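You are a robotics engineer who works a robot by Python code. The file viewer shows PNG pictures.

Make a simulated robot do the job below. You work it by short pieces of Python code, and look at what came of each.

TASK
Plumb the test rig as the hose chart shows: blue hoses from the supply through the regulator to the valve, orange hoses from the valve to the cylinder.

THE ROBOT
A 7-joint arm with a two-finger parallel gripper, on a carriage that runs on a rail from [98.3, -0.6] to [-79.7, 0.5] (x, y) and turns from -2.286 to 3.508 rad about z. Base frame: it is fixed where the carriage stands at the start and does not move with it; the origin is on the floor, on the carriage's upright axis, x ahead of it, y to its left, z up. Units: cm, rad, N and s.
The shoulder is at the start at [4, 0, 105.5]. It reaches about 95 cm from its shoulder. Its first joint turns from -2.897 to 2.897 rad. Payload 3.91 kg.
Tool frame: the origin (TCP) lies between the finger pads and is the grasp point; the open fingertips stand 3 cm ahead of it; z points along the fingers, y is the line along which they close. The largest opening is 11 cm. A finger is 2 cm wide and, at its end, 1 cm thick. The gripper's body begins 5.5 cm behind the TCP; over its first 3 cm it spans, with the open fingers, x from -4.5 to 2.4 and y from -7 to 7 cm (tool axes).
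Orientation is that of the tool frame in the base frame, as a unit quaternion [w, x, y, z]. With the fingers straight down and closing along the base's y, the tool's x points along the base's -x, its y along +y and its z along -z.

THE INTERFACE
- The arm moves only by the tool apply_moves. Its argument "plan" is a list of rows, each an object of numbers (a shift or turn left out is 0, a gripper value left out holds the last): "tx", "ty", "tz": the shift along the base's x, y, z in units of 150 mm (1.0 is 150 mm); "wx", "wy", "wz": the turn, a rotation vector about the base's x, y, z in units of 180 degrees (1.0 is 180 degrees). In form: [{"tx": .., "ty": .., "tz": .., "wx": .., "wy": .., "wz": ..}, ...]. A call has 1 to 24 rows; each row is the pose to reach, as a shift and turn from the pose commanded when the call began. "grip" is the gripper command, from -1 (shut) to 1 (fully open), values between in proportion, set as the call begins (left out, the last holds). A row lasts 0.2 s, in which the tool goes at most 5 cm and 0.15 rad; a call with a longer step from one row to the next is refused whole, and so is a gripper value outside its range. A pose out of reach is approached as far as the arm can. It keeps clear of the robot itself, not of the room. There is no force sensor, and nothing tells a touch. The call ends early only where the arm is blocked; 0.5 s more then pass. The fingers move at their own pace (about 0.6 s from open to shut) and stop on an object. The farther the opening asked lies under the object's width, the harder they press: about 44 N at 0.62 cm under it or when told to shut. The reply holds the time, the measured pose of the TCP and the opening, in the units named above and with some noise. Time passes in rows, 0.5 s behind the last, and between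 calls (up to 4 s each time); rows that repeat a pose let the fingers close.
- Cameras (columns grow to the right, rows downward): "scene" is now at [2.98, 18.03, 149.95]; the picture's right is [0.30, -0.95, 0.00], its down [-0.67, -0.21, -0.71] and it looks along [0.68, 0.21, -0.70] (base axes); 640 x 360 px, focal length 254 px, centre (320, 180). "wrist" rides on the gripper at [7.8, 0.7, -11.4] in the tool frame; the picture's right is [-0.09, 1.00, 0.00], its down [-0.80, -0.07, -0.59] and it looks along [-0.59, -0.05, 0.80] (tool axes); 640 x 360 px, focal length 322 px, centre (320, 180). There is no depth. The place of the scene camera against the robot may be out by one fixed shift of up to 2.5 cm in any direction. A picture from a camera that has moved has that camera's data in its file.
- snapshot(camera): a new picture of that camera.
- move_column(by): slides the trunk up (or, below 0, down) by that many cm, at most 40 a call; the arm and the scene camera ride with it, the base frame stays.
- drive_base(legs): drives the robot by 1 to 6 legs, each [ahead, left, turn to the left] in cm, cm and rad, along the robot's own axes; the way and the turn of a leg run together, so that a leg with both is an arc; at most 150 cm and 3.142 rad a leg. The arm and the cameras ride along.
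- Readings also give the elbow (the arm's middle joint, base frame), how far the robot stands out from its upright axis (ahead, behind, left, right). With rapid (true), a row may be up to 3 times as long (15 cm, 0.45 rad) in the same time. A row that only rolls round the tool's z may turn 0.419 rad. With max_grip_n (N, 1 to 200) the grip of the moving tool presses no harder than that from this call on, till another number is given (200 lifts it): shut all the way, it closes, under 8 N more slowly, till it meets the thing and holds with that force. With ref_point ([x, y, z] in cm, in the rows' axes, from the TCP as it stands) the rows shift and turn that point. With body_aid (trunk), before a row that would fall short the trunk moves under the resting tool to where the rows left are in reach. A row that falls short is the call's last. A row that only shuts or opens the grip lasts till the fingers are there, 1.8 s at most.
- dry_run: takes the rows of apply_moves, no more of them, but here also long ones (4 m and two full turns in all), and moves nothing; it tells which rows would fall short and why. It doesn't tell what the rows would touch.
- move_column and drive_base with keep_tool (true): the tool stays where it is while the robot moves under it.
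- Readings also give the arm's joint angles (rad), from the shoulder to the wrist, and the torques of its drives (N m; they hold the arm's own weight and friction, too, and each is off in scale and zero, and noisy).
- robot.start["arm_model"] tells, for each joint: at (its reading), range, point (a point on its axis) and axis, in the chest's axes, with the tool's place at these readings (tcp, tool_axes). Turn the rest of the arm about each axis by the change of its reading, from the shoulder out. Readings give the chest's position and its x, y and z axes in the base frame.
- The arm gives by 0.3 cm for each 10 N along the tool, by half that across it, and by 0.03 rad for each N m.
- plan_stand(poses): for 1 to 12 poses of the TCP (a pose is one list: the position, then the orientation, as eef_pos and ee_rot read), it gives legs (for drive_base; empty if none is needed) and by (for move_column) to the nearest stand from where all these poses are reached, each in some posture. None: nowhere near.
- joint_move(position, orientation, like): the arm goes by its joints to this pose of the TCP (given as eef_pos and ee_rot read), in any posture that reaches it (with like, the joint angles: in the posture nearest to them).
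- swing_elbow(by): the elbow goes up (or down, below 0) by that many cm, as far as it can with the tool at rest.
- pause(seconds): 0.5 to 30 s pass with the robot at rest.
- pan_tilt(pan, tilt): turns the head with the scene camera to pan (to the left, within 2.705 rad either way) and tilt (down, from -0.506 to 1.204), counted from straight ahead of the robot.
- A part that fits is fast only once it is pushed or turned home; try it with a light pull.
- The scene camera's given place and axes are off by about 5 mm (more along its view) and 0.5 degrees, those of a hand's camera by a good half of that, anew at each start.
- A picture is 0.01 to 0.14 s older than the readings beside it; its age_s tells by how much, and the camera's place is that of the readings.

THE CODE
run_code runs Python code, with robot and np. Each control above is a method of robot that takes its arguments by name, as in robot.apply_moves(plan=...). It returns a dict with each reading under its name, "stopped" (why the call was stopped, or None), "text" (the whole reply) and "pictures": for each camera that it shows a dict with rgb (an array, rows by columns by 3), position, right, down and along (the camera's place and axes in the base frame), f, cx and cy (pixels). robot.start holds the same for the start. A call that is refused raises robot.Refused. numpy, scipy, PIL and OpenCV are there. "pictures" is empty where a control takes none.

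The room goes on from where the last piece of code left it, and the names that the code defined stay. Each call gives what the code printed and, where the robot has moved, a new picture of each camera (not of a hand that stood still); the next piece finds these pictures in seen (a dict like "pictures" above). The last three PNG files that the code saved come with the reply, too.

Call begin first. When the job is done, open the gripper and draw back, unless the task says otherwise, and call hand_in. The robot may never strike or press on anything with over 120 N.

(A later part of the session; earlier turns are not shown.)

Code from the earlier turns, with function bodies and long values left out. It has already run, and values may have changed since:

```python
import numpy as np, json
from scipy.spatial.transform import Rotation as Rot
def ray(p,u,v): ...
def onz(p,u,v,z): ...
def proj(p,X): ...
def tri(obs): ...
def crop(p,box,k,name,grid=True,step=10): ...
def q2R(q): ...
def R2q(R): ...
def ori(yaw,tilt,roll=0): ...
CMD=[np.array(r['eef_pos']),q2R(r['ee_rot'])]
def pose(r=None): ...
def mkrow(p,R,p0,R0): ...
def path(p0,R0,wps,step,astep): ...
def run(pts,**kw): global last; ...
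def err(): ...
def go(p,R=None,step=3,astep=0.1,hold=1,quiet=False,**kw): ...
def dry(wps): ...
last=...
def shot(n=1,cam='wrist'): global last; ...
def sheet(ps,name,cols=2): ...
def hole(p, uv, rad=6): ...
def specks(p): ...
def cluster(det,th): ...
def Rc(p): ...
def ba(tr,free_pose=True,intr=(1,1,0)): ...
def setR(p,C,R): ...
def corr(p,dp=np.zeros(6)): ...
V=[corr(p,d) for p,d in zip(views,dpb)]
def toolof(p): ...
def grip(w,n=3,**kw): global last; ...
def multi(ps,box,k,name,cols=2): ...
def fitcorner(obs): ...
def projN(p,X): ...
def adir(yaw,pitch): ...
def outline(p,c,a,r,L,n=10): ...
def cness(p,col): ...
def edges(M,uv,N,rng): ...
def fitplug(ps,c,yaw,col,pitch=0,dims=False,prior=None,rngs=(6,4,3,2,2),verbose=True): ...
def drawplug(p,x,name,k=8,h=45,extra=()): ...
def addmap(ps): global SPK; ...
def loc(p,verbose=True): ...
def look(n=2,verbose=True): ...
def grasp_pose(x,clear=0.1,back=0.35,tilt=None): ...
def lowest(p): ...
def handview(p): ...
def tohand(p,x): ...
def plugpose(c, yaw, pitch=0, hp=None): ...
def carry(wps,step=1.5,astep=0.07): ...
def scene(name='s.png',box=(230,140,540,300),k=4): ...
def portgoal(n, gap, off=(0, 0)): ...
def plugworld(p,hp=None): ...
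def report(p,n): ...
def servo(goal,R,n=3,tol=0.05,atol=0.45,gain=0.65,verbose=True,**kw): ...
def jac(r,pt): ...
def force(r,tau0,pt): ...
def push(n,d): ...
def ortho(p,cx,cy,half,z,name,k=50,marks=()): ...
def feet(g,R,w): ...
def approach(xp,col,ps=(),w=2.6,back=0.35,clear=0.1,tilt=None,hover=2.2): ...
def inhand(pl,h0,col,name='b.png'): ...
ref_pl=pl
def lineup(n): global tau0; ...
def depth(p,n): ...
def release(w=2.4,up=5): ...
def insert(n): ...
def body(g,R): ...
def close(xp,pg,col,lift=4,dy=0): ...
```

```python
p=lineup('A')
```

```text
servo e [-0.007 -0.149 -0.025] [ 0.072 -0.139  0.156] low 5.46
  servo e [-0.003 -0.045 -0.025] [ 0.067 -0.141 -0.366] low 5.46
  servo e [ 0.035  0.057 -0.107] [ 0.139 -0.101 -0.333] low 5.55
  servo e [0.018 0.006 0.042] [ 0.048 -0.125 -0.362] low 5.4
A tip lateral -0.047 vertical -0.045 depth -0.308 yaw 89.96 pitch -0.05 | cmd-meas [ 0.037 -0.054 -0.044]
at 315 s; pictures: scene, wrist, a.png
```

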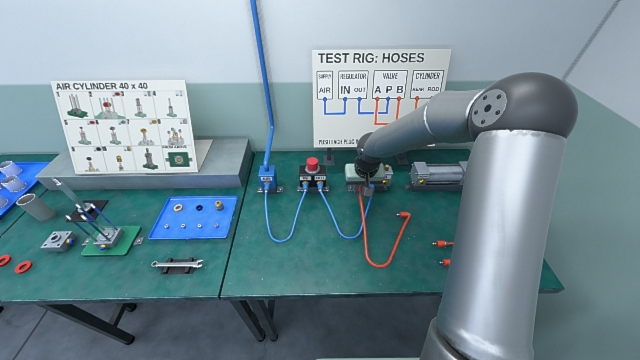

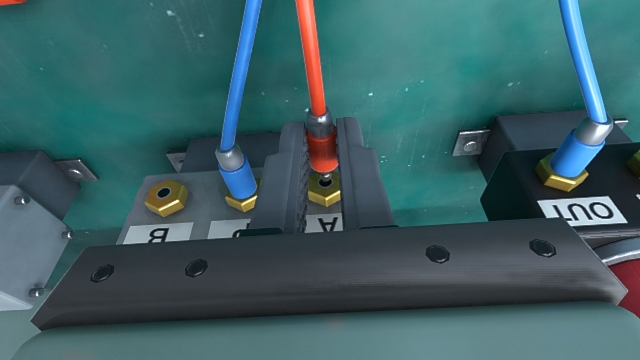

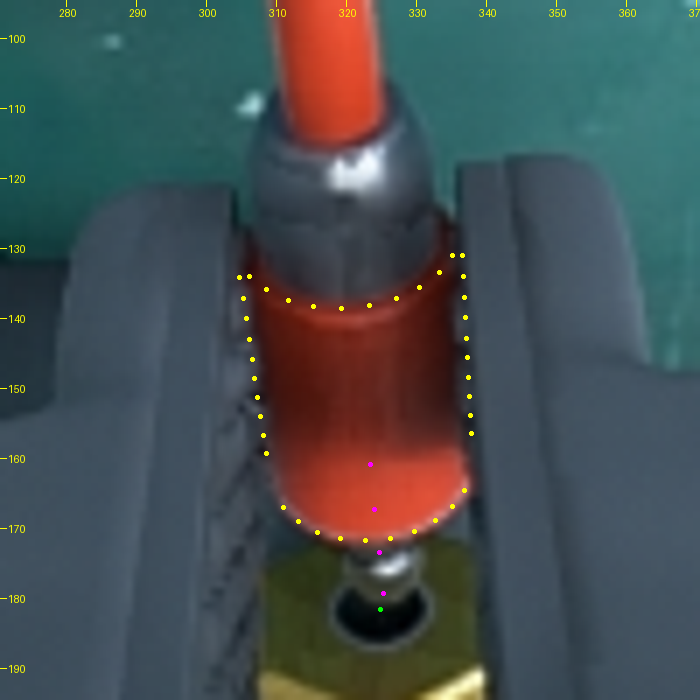

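```python
print(insert('A'))
```

```text
A tip lateral 0.059 vertical -0.103 depth 0.199 yaw 89.97 pitch -0.15 | cmd-meas [-0.07  -0.064  0.008]
    F [-0.1 -0.4  0.3] w 1.32
A tip lateral 0.021 vertical -0.057 depth 0.477 yaw 89.96 pitch -0.25 | cmd-meas [-0.031  0.053 -0.044]
    F [-0.2  4.9 -1.2] w 1.32
A tip lateral 0.022 vertical -0.052 depth 0.744 yaw 89.95 pitch -0.28 | cmd-meas [-0.032  0.085 -0.051]
    F [-0.6  4.5 -1.1] w 1.32
A tip lateral 0.015 vertical -0.057 depth 0.874 yaw 89.93 pitch -0.38 | cmd-meas [-0.019  0.25  -0.052]
    F [-1.1  8.8 -4.4] w 1.32
A tip lateral 0.022 vertical -0.057 depth 0.992 yaw 89.96 pitch -0.82 | cmd-meas [-0.029  0.413 -0.08 ]
    F [-1.1 13.4 -3.4] w 1.32
A tip lateral 0.018 vertical -0.063 depth 1.392 yaw 89.94 pitch -0.74 | cmd-meas [-0.026  0.316 -0.069]
    F [-1.2 12.3 -2.5] w 1.32
A tip lateral 0.013 vertical -0.071 depth 1.391 yaw 89.88 pitch -0.97 | cmd-meas [-0.012  0.607 -0.075]
    F [-1.7 18.5 -3.8] w 1.32
A tip lateral 0.007 vertical -0.055 depth 1.398 yaw 89.93 pitch 0.37 | cmd-meas [-0.018 -0.367 -0.007]
    F [ 0.6 -8.4  3.4] w 1.32
pull: depth change 0.007218769911775169
True
at 326 s; pictures: scene, wrist, b.png
```

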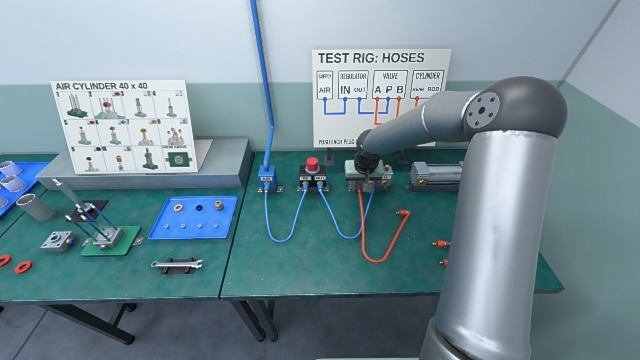

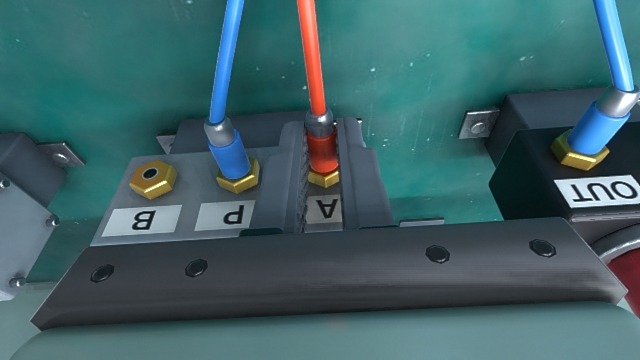

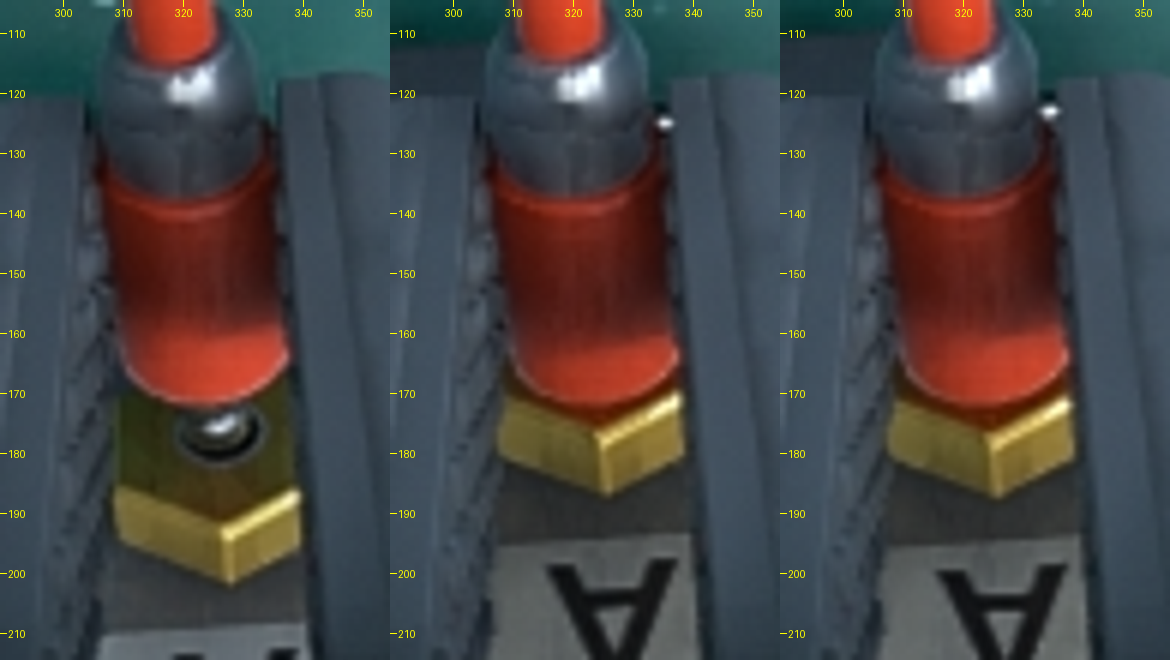

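```python
pa=release()
go([84,52,93],ori(110,0));p1=look()
go([89,53,89],ori(150,3));p2=look()
go([89.5,54,88],ori(180,8));p3=look()
sheet([pa,p1,p2,p3],'a.png')
```

```text
width 2.42
at [71.51, 59.63, 93.62] err [-0.107 -0.045 -0.025] [-0.057  0.211 -0.041] w 2.42 q [0.389, 0.618, 0.579, 1.803, -0.581, 0.634, 0.492]
 loc n 15 dp [ 0.061 -0.07  -0.027] [-0.017 -0.035 -0.062] res 0.06
at [83.93, 52.13, 93.0] err [-0.07  0.13  0.  ] [-0.15   0.385  0.204] w 2.42 q [0.764, 0.637, 0.737, 1.855, -0.543, 0.867, -0.136]
 loc n 20 dp [-0.012 -0.047 -0.093] [-0.056 -0.026 -0.014] res 0.06
at [88.91, 53.16, 88.93] err [-0.09  0.16 -0.07] [-0.2    0.019  0.208] w 2.42 q [0.934, 0.827, 0.867, 1.796, -0.744, 0.873, -0.803]
 loc n 17 dp [ 0.073 -0.013  0.045] [ 0.012 -0.015  0.009] res 0.04
at [89.49, 54.19, 88.07] err [-0.01  0.19  0.07] [-0.122  0.024 -0.106] w 2.42 q [1.009, 0.963, 0.988, 1.714, -0.78, 0.977, -1.346]
 loc n 12 dp [ 0.031 -0.02   0.065] [ 0.001 -0.046  0.033] res 0.04
at 337 s; pictures: scene, wrist, a.png
```

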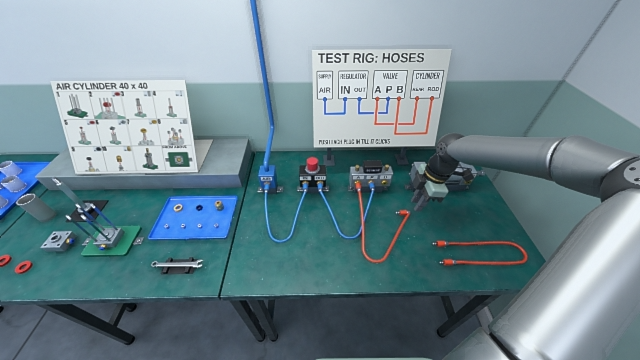

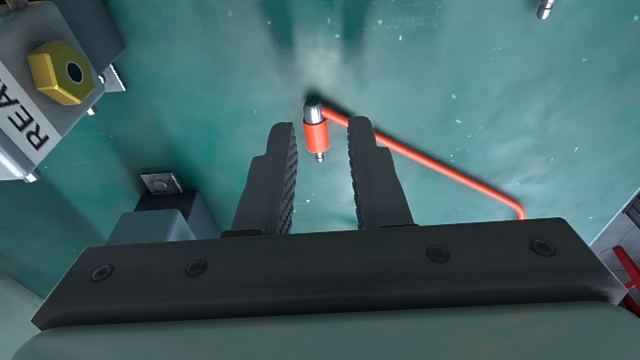

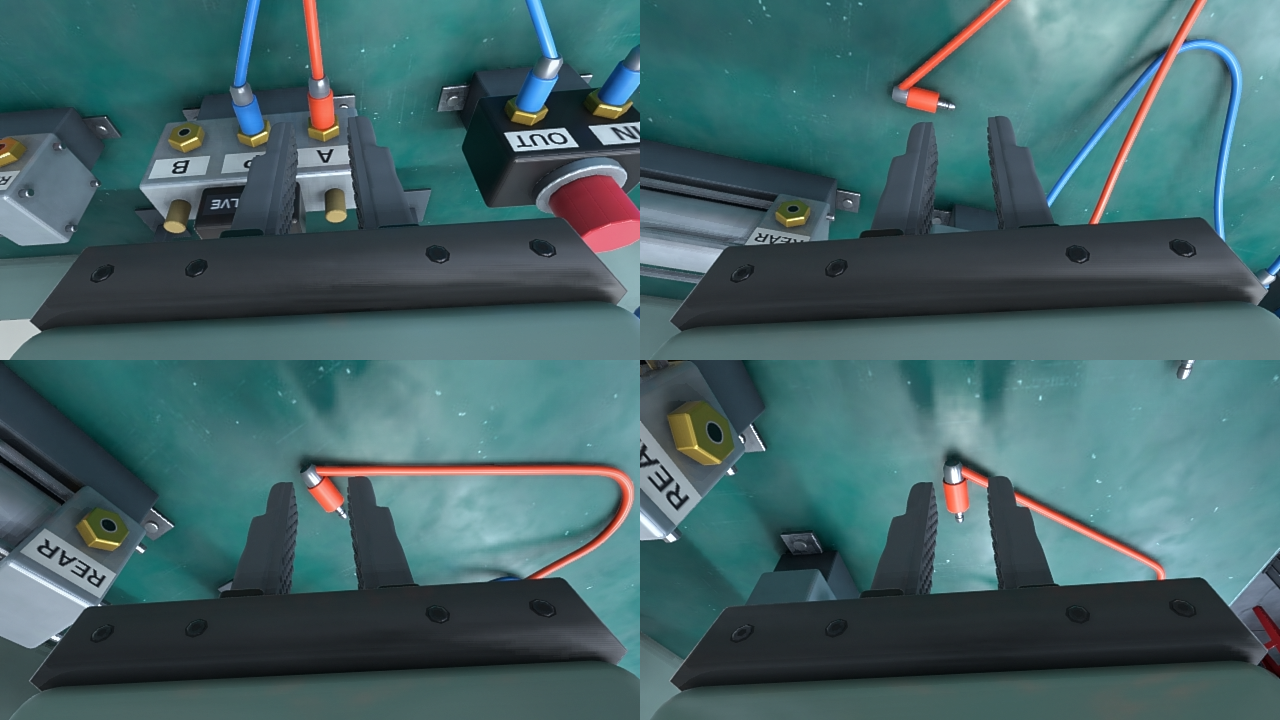

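```python
c=tri([(p1,283,99),(p2,326,134),(p3,317,137)])[0];print(c);c[2]=81
xp=fitplug([p1,p2,p3],c,180,'o');drawplug(p3,xp,'c.png')
g,R=grasp_pose(xp);g2,R2=grasp_pose(np.r_[xp[:3],xp[3]-30,0])
ortho(p1,xp[0],xp[1],6,80.8,'b.png',k=70,marks=feet(g,R,2.0))
print(body(g,R))
```

```text
[86.154 54.633 81.32 ]
plug [ 86.213  54.745  80.969 180.681   0.319   0.75    2.26 ] n [36, 34, 36] res 0.15
[[90.91  61.776 88.228]
 [91.686 61.785 91.126]
 [91.076 47.777 88.228]
 [91.852 47.786 91.126]
 [84.245 61.697 90.014]
 [85.022 61.706 92.912]
 [84.412 47.698 90.014]
 [85.188 47.707 92.912]]
at 337 s; pictures: c.png, b.png
```

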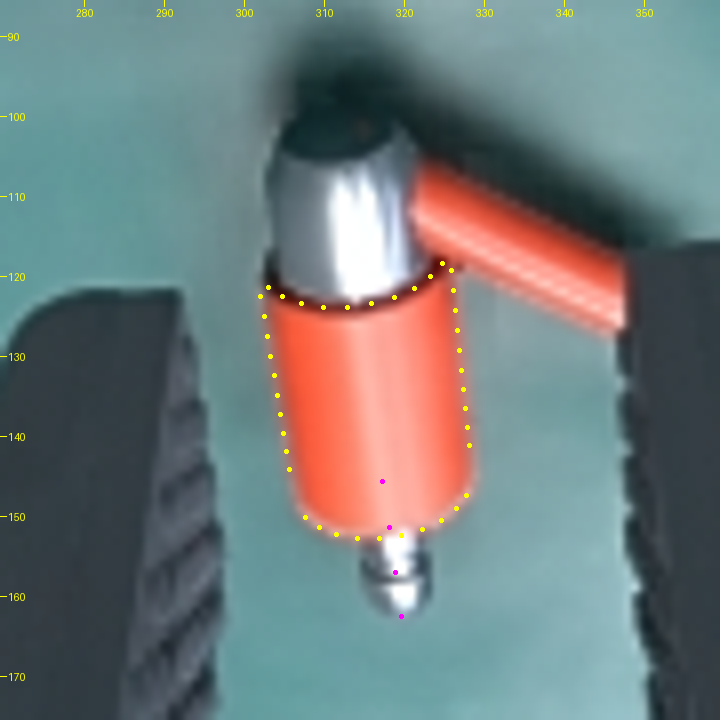

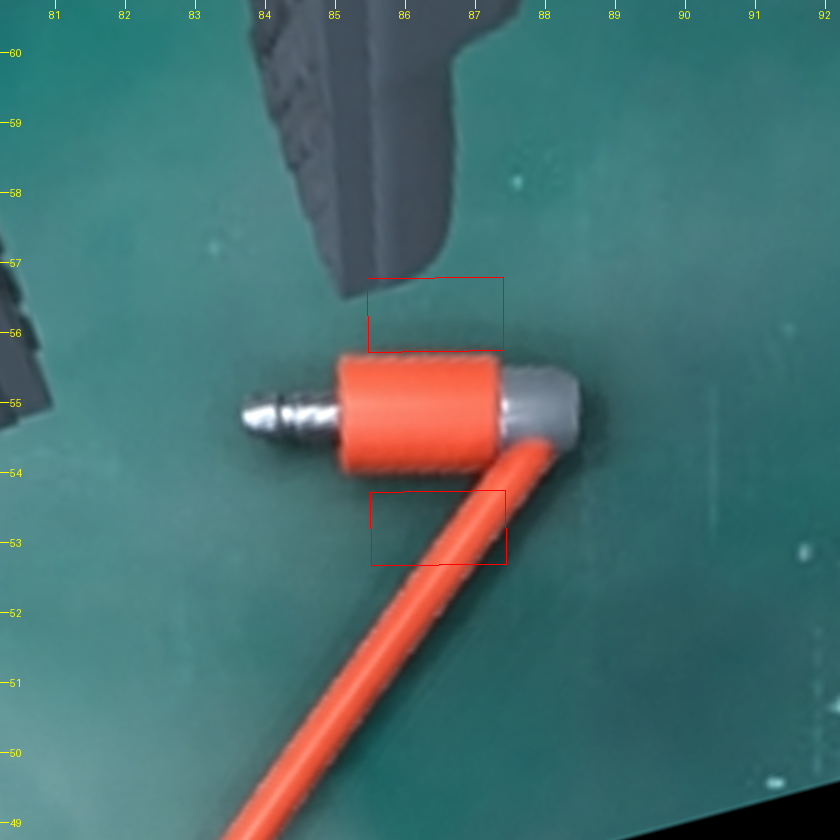

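```python
xp,pg=approach(xp,'o',[p1,p2,p3],w=2.2,tilt=8,back=-1.55,clear=0.13)
g,R=grasp_pose(xp,0.13,-1.55,8)
ortho(p1,xp[0],xp[1],4,80.8,'b.png',k=70,marks=feet(g,R,2.2))
crop(pg,(260,50,390,190),5,'a.png')
```

```text
width 2.21
 loc n 8 dp [ 0.071 -0.015  0.054] [-0.009 -0.     0.038] res 0.07
plug [ 86.225  54.736  80.98  180.46   -0.431   0.75    2.26 ] n [38, 36, 34, 36] res 0.2
  servo e [ 0.057 -0.061 -0.009] [ 0.046 -0.06  -0.253] low 0.94
  servo e [-0.037 -0.061 -0.105] [ 0.035  0.029 -0.272] low 0.23
  servo e [-0.039 -0.062 -0.01 ] [ 0.014  0.061 -0.272] low 0.14
at 343 s; pictures: scene, wrist, b.png, a.png
```

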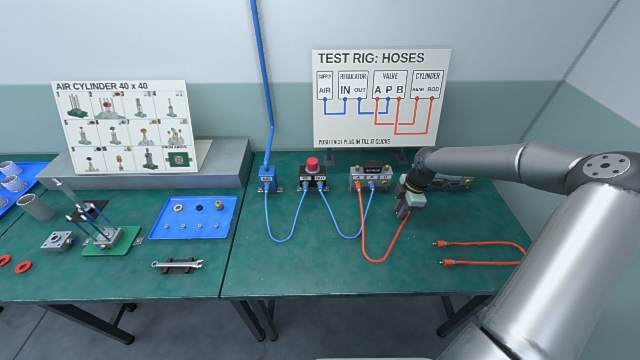

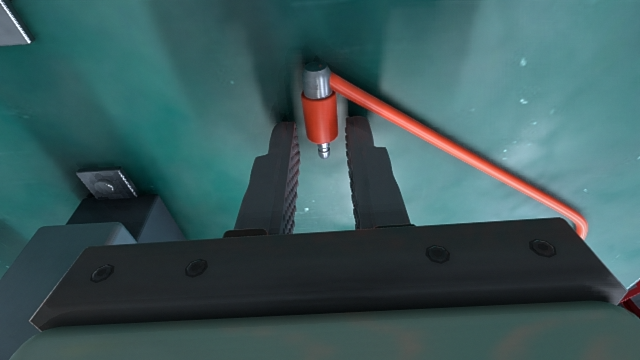

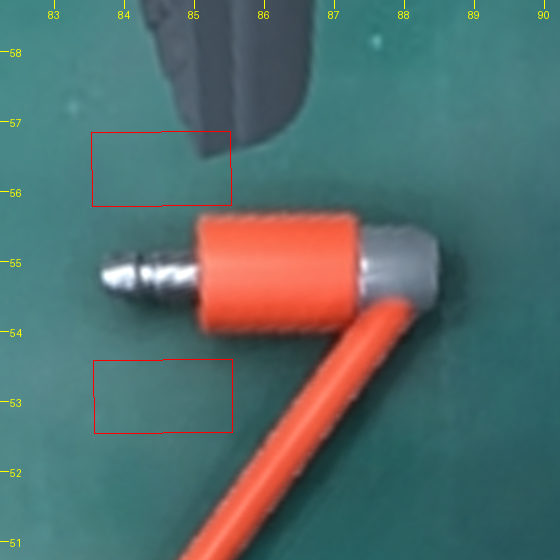

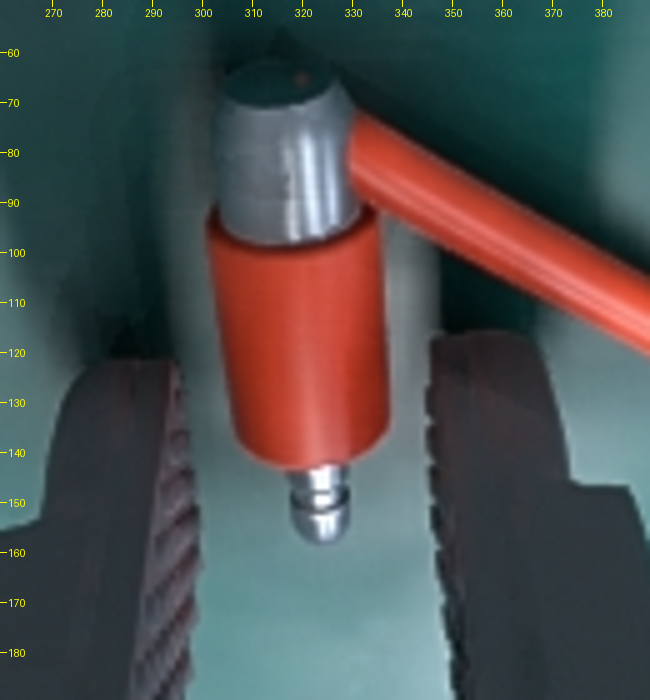

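```python
go(CMD[0]+[0.25,0,0],step=0.3,quiet=True)
grip(0,7,max_grip_n=15)
p0_,R0_=CMD[0].copy(),CMD[1].copy()
go(p0_+[0,0,0.5],step=0.5,quiet=True)
pq=look(1)
piv=np.array([88.0,54.75,0])
def spin(a,dz,sh=(0,0,0)):
    M=Rot.from_euler('z',a,degrees=True).as_matrix();return piv+M@(p0_-piv)+[0,0,dz]+np.array(sh),M@R0_
run(path(CMD[0],CMD[1],[spin(-a,0.5) for a in range(5,70,5)],1,0.1))
pq2=look(1);print('low',lowest(pq2))
sheet([pq,pq2],'a.png')
```

```text
width 1.4
 loc n 6 dp [ 0.097 -0.073  0.058] [-0.005 -0.011  0.006] res 0.06
 loc n 8 dp [-0.088 -0.137  0.067] [-0.014  0.067 -0.011] res 0.07
low 0.7638803276726662
at 351 s; pictures: scene, wrist, a.png
```

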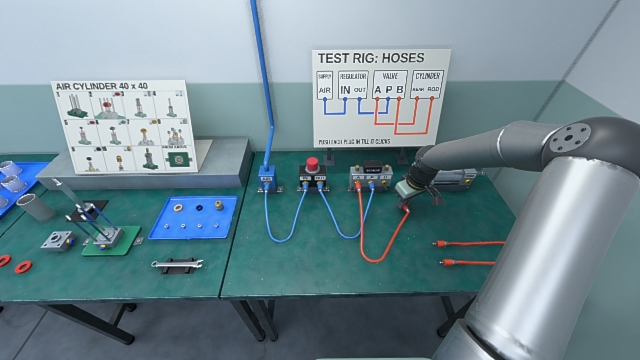

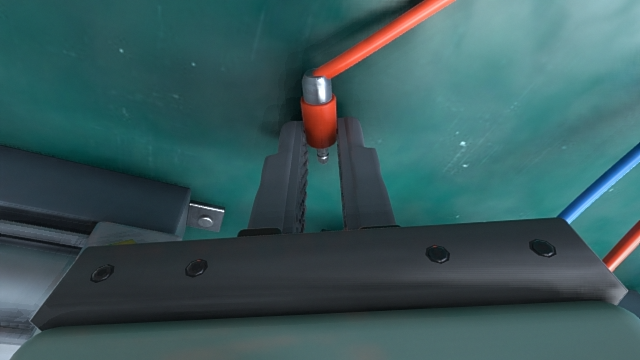

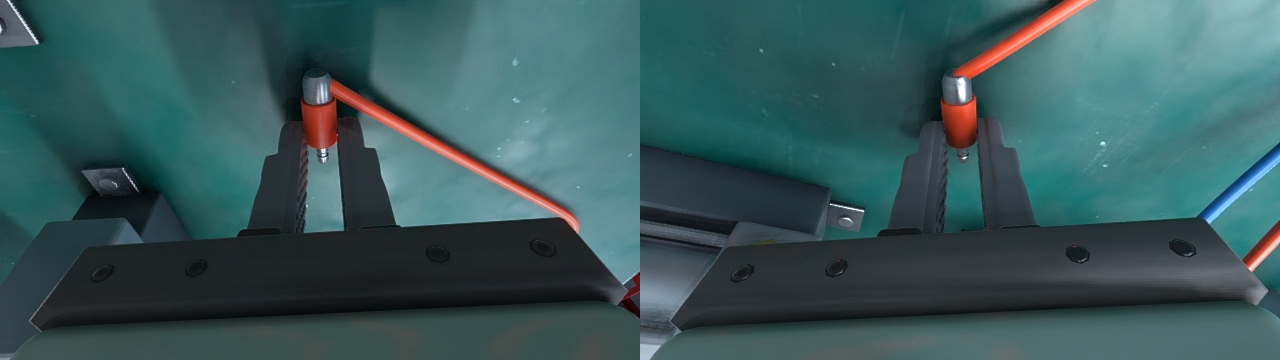

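```python
go(CMD[0]-[0,0,0.58],step=0.3,quiet=True)
pq=look(1);print('low',lowest(pq))
grip(1.9,4);grip(2.8,3)
p0=look()
go(CMD[0]+[0.5,-1,3.5],step=1);p1=look()
go([87,53,87.5],ori(90,10));p2=look()
sheet([p0,p1,p2],'a.png')
```

```text
loc n 7 dp [-0.119 -0.045 -0.046] [-0.021  0.063 -0.043] res 0.05
low 0.1507245999630129
width 1.91
width 2.81
 loc n 7 dp [-0.112 -0.037 -0.046] [-0.019  0.061 -0.047] res 0.06
at [87.12, 56.26, 86.8] err [-0.044  0.218  0.047] [0.031 0.111 0.302] w 2.81 q [0.778, 0.805, 0.686, 1.782, -0.63, 0.672, -0.257]
 loc n 13 dp [-0.01  -0.124 -0.012] [-0.041 -0.002 -0.048] res 0.05
at [87.12, 53.11, 87.5] err [0.12 0.11 0.  ] [-0.103  0.14   0.256] w 2.81 q [0.705, 0.661, 0.541, 1.937, -0.567, 0.515, 0.169]
 loc n 20 dp [ 0.111 -0.017 -0.02 ] [-0.028 -0.006 -0.008] res 0.05
at 358 s; pictures: scene, wrist, a.png
```

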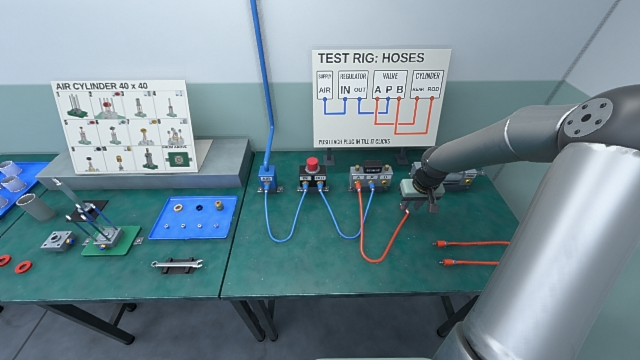

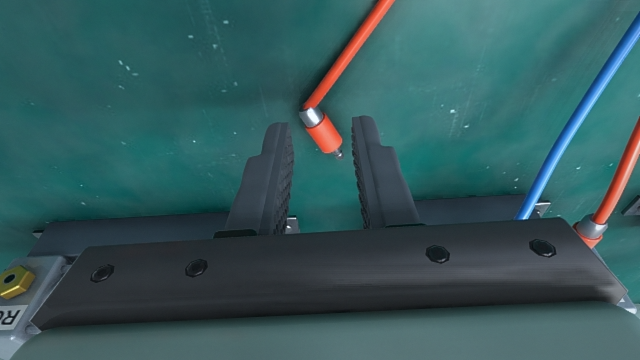

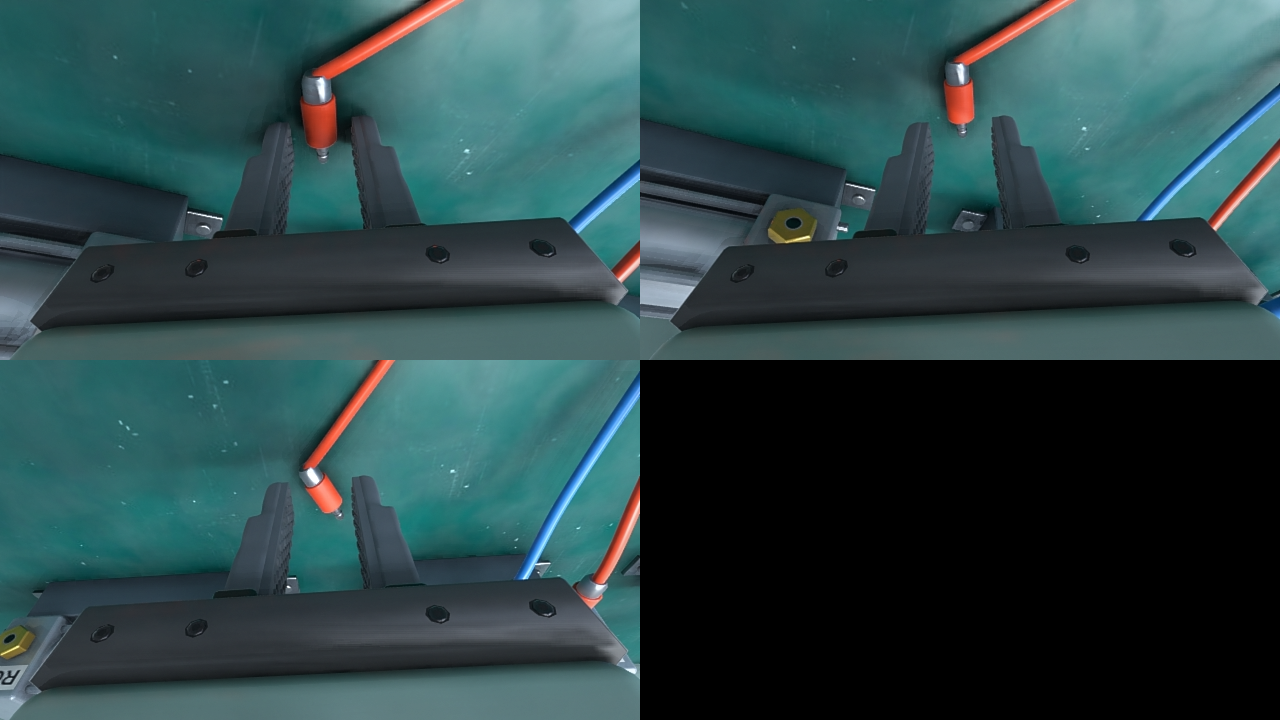

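```python
c=tri([(p0,319,122),(p1,319,102),(p2,325,135)])[0];print(c);c[2]=81
xp=fitplug([p0,p1,p2],c,115,'o');drawplug(p2,xp,'c.png')
assert abs(xp[2]-81)<0.2
grip(2.6,2,max_grip_n=200)
xp,pg=approach(xp,'o',[p0,p1,p2],w=2.6,tilt=15)
h0,pc,pl=close(xp,pg,'o',lift=5)
drawplug(handview(pl),h0,'b.png')
multi([ref_pl,pg,pl],(290,95,355,195),6,'a.png',3)
```

```text
[86.962 56.674 80.948]
plug [ 87.058  56.42   80.978 115.079   1.22    0.75    2.26 ] n [34, 39, 39] res 0.16
width 2.59
width 2.59
 loc n 12 dp [-0.02   0.045  0.02 ] [ 0.    -0.028 -0.001] res 0.05
plug [ 87.056  56.427  80.966 115.135   1.398   0.75    2.26 ] n [39, 34, 39, 39] res 0.17
  servo e [-0.006 -0.029  0.023] [0.184 0.137 0.093] low 0.88
  servo e [ 0.01  -0.035 -0.133] [0.261 0.138 0.1  ] low 0.23
  servo e [ 0.01  -0.04  -0.031] [0.258 0.129 0.1  ] low 0.13
expected [ 1.177 -0.015 -2.448  0.099  1.686  0.75   2.26 ]
width 1.35
at [87.56, 55.33, 88.31] err [-0.026  0.105 -0.043] [-0.242 -0.164  0.454] w 1.34 q [0.899, 0.766, 0.766, 1.871, -0.628, 0.559, -0.286]
at 371 s; pictures: scene, wrist, c.png, b.png, a.png
```

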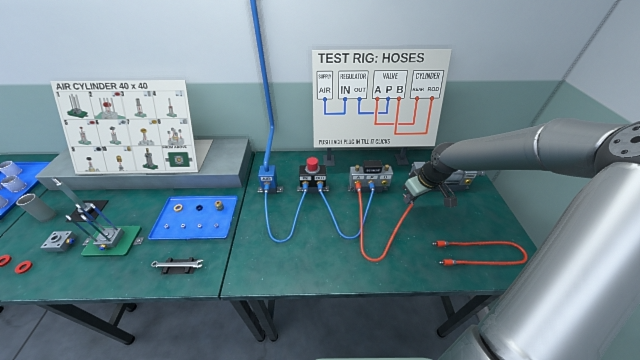

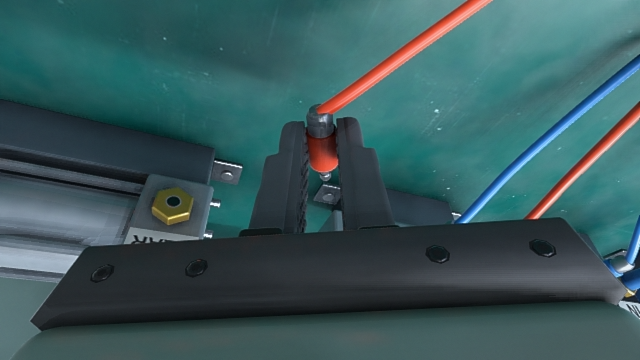

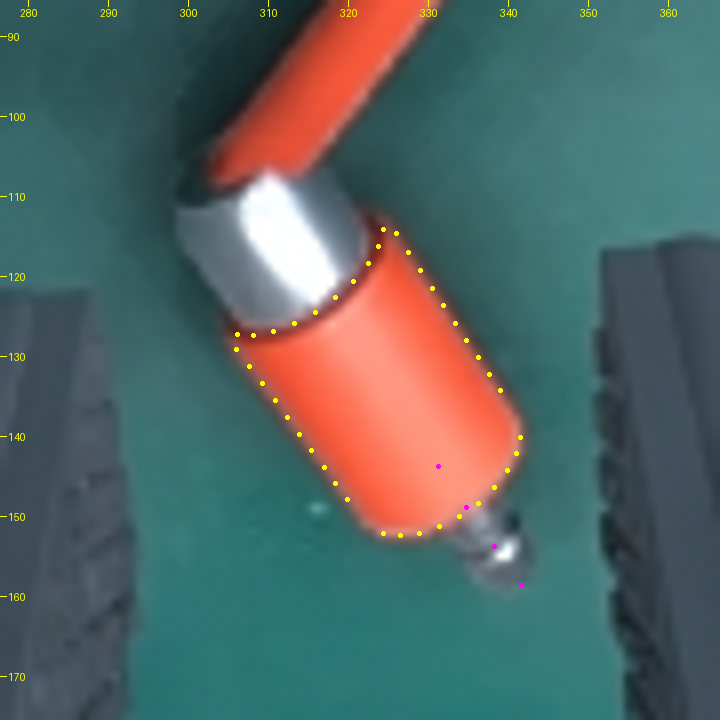

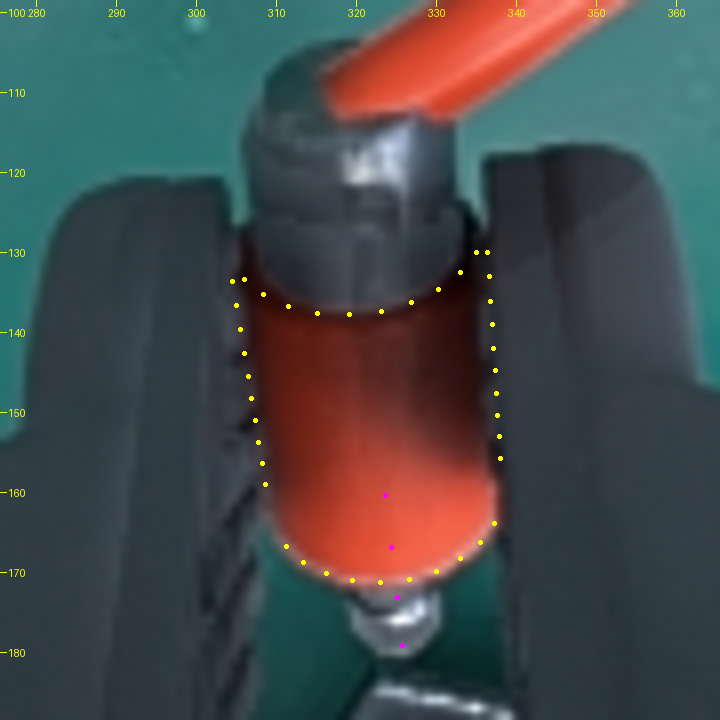

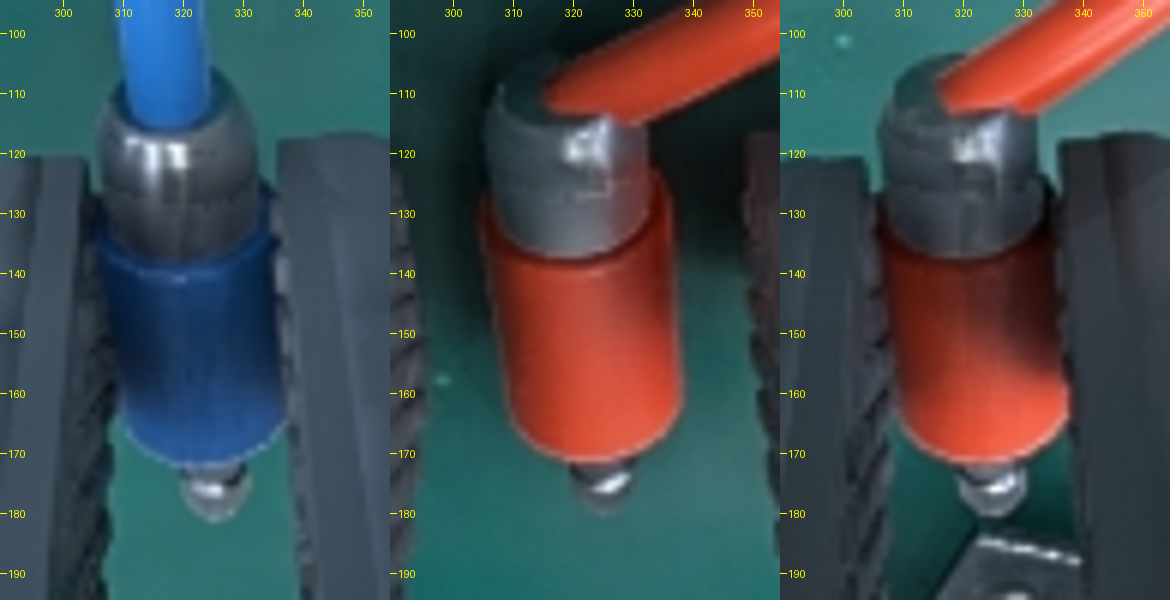

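```python
HP=np.array([1.2,-0.015,-2.465,-0.3,1.6])
carry([([93.6,57.5,86.2],90)])
p=lineup('REAR')
```

```text
[93.52, 56.43, 88.73] [-0.071  0.061  0.032] [ 0.086 -0.065  0.183] 1.34 [0.815, 0.733, 0.583, 1.782, -0.555, 0.559, 0.023]
  servo e [ 0.134 -0.114 -0.001] [ 0.01   0.11  -0.081] low 5.46
  servo e [-0.034 -0.016 -0.04 ] [ 0.041  0.088 -0.105] low 5.5
  servo e [-0.035  0.043 -0.026] [-0.083  0.07  -0.12 ] low 5.48
REAR tip lateral 0.030 vertical 0.031 depth -0.340 yaw 89.72 pitch 0.08 | cmd-meas [ 0.052 -0.03  -0.026]
at 377 s; pictures: scene, wrist, a.png
```

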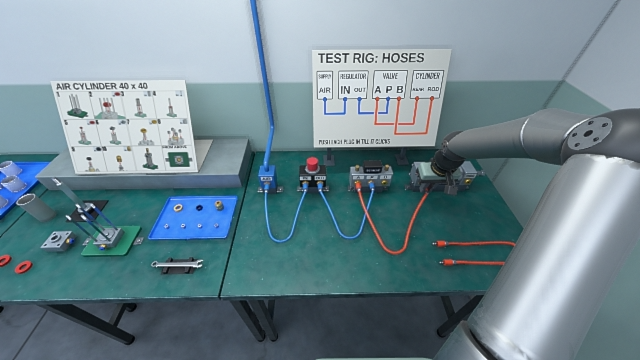

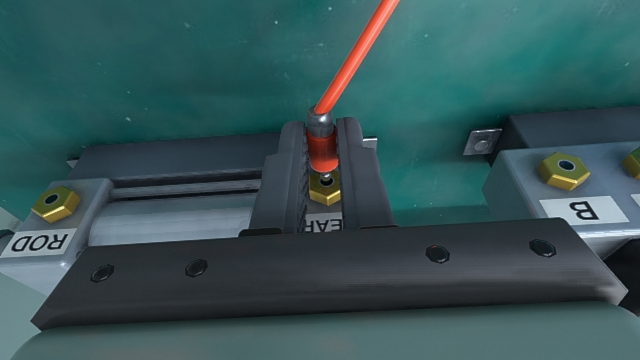

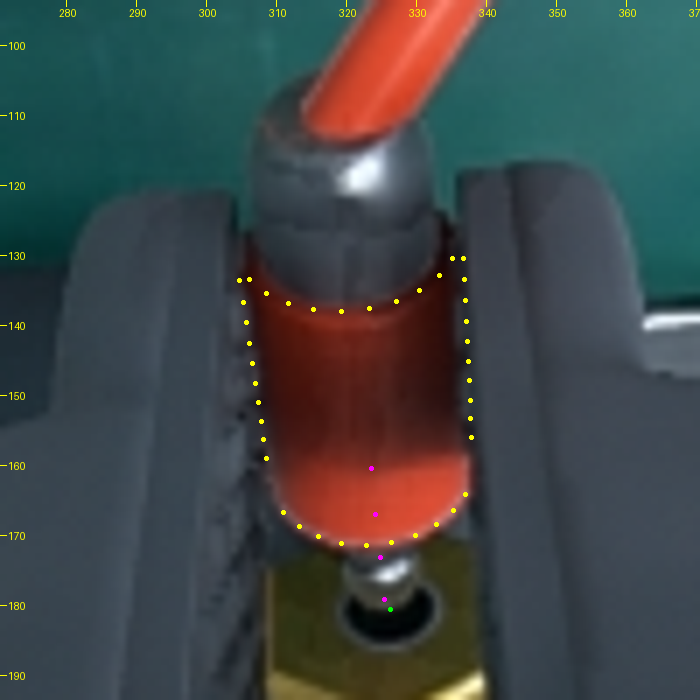

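```python
print(insert('REAR'))
```

```text
REAR tip lateral 0.051 vertical 0.026 depth 0.130 yaw 89.72 pitch 0.05 | cmd-meas [ 0.032 -0.001 -0.024]
    F [ 0.1  0.2 -0.3] w 1.34
REAR tip lateral 0.002 vertical -0.018 depth 0.432 yaw 89.74 pitch -0.33 | cmd-meas [ 0.08   0.08  -0.004]
    F [ 0.9  4.6 -0.8] w 1.34
REAR tip lateral 0.003 vertical -0.021 depth 0.732 yaw 89.74 pitch -0.40 | cmd-meas [ 0.079  0.077 -0.005]
    F [0.7 4.2 1.1] w 1.34
REAR tip lateral 0.007 vertical -0.017 depth 0.848 yaw 89.73 pitch -0.49 | cmd-meas [ 0.075  0.257 -0.015]
    F [ 0.8  9.2 -2.6] w 1.34
REAR tip lateral 0.006 vertical -0.014 depth 0.975 yaw 89.87 pitch -0.79 | cmd-meas [ 0.064  0.417 -0.036]
    F [ 2.6 14.6 -3.4] w 1.34
REAR tip lateral 0.006 vertical -0.046 depth 1.371 yaw 89.68 pitch -0.69 | cmd-meas [0.082 0.325 0.002]
    F [ 1.1 12.3 -1.8] w 1.34
REAR tip lateral 0.006 vertical -0.047 depth 1.384 yaw 89.69 pitch -0.95 | cmd-meas [ 0.082  0.6   -0.013]
    F [ 1.4 20.  -4.5] w 1.34
REAR tip lateral -0.000 vertical -0.025 depth 1.383 yaw 89.65 pitch 0.53 | cmd-meas [ 0.088 -0.413  0.058]
    F [ -1.3 -11.7   6.1] w 1.34
pull: depth change -0.0012321686814038557
True
at 387 s; pictures: scene, wrist, b.png
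```

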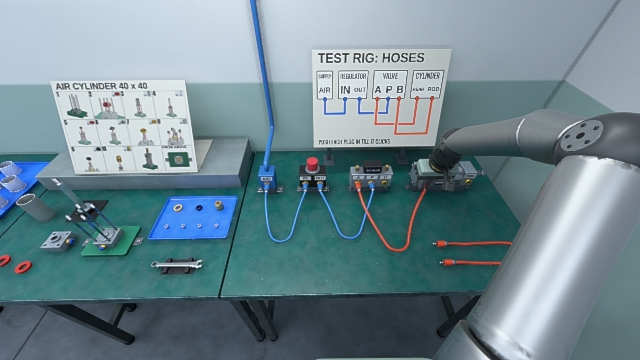

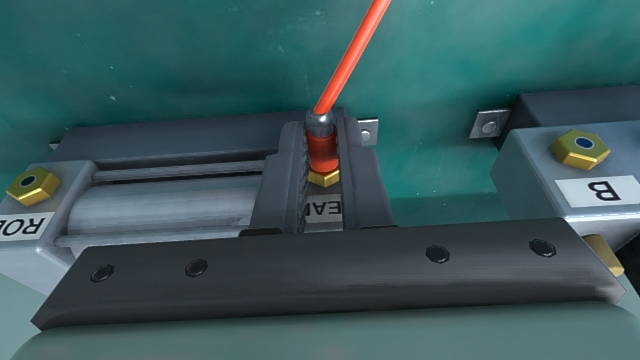

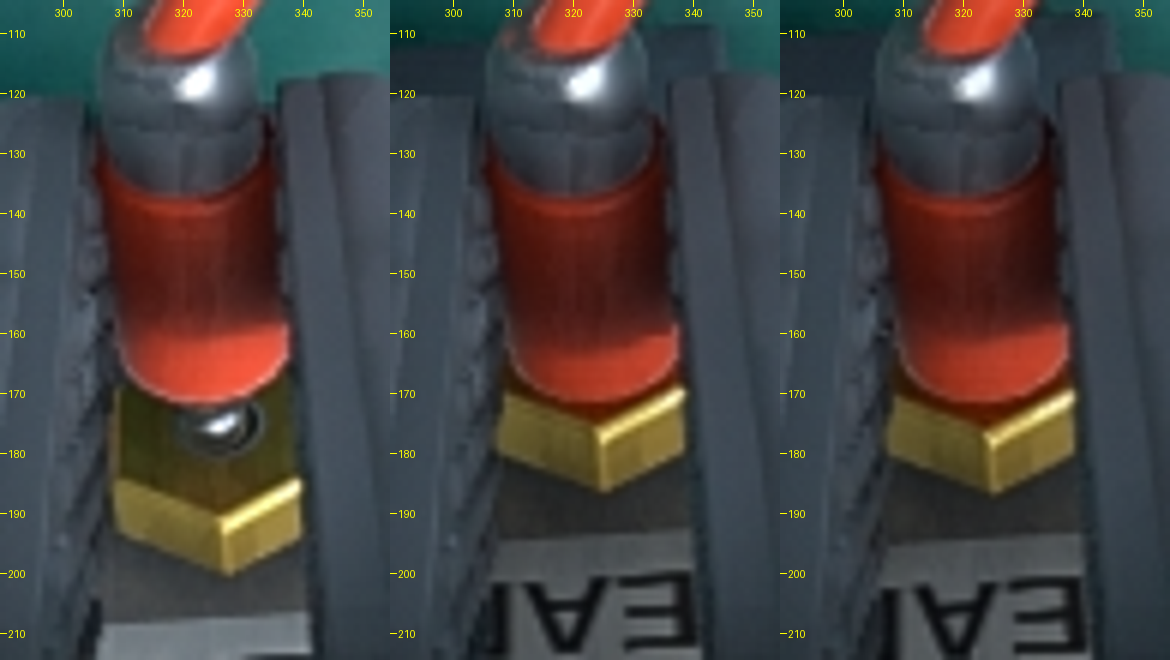

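```python
pa=release()
go([95,44,93],ori(130,8));p1=look()
go([95,38,89],ori(175,10));p2=look()
sheet([pa,p1,p2],'a.png');print(last['elbow'])
```

```text
width 2.4
at [93.72, 59.73, 93.75] err [-0.025  0.133  0.005] [-0.008 -0.123  0.043] w 2.4 q [0.806, 0.726, 0.639, 1.637, -0.508, 0.717, -0.007]
 loc n 8 dp [ 0.    -0.012 -0.049] [ 0.002 -0.007 -0.047] res 0.04
at [94.88, 44.15, 92.86] err [-0.12  0.15 -0.14] [0.1   0.044 0.207] w 2.4 q [1.269, 0.621, 0.927, 2.019, -0.546, 0.733, -0.766]
 loc n 21 dp [ 0.047 -0.04   0.005] [-0.026 -0.019 -0.008] res 0.05
at [94.97, 38.16, 88.83] err [-0.03  0.16 -0.17] [-0.092 -0.116  0.058] w 2.4 q [1.473, 0.791, 1.08, 2.119, -0.752, 0.824, -1.438]
 loc n 13 dp [ 0.073 -0.02  -0.019] [-0.042 -0.045  0.006] res 0.05
[100.99, 8.83, 130.86]
at 396 s; pictures: scene, wrist, a.png
```

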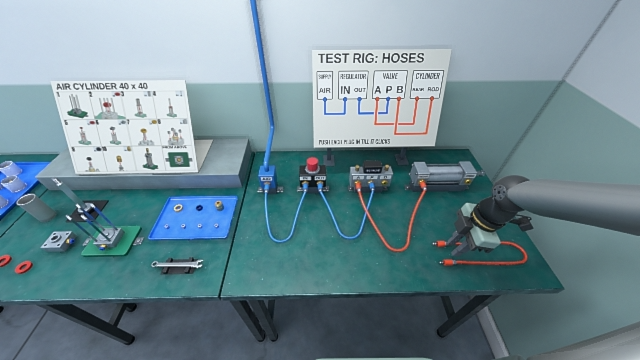

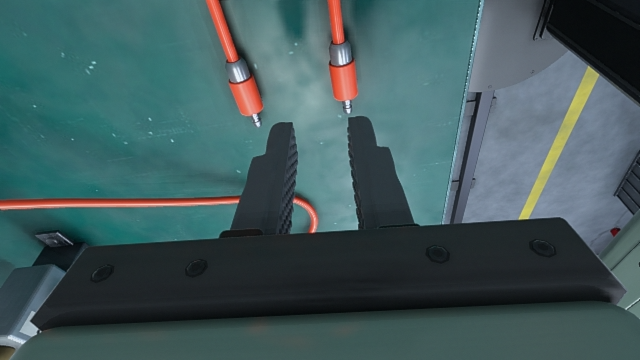

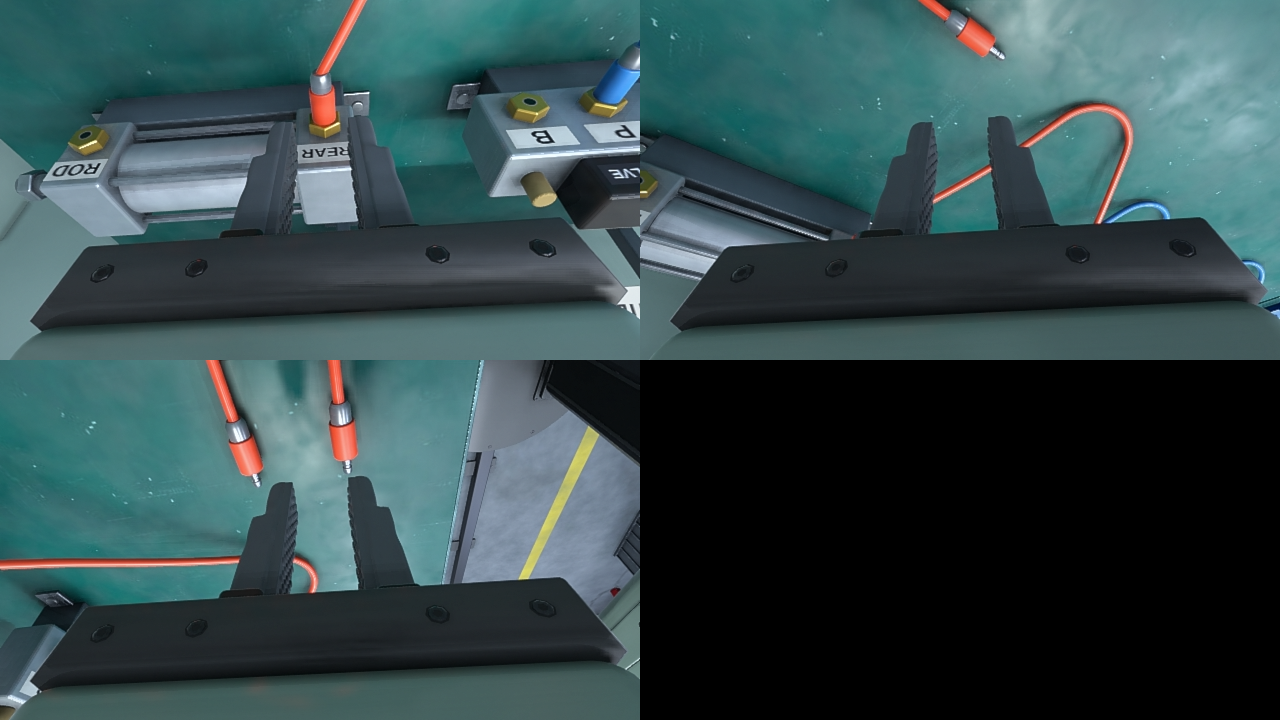

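```python
c=onz(p2,344,82,81.3);c[2]=80.97
go([96,37,86.5],ori(178,4));p3=look()
xp=fitplug([p2,p3,V[16]],c,177,'o');drawplug(p2,xp,'c.png')
c=onz(p2,246,97,81.3);c[2]=80.97
xf=fitplug([p1,p2,p3],c,180,'o')
assert abs(xp[2]-81)<0.2
xp,pg=approach(xp,'o',[p2,p3,V[16]],w=2.6,tilt=15)
h0,pc,pl=close(xp,pg,'o',lift=3)
drawplug(handview(pl),h0,'b.png')
multi([ref_pl,pg,pl],(290,95,355,195),6,'a.png',3)
```

```text
at [95.84, 36.97, 86.46] err [-0.16 -0.03 -0.04] [0.165 0.01  0.159] w 2.4 q [1.412, 0.766, 0.983, 2.166, -0.887, 0.744, -1.391]
 loc n 9 dp [0.081 0.008 0.01 ] [ 0.016 -0.034  0.018] res 0.07
plug [ 94.455  36.9    80.934 179.954  -0.419   0.75    2.26 ] n [38, 38, 10] res 0.19
plug [ 94.503  42.923  80.929 178.895  -0.141   0.75    2.26 ] n [40, 39, 39] res 0.16
width 2.58
 loc n 8 dp [-0.102 -0.029  0.089] [0.008 0.029 0.049] res 0.03
plug [ 94.449  36.903  80.93  179.968  -0.      0.75    2.26 ] n [36, 38, 38, 10] res 0.21
  servo e [-0.035  0.032  0.043] [-0.191 -0.095 -0.042] low 0.85
  servo e [-0.035  0.075 -0.041] [-0.273 -0.029 -0.009] low 0.13
  servo e [-0.065 -0.026 -0.083] [ 0.283  0.013 -0.034] low 0.18
  servo e [-0.022  0.038  0.078] [ 0.223 -0.109 -0.017] low 0.02
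  servo e [-0.04  -0.021 -0.05 ] [-0.23  -0.073 -0.013] low 0.14
expected [ 1.242  0.006 -2.511 -0.013 -0.074  0.75   2.26 ]
width 1.35
at [95.65, 36.76, 86.37] err [ 0.066  0.053 -0.052] [ 0.005  0.224 -0.072] w 1.35 q [1.517, 0.89, 1.068, 2.101, -0.747, 0.845, -1.59]
at 410 s; pictures: scene, wrist, c.png, b.png, a.png
```

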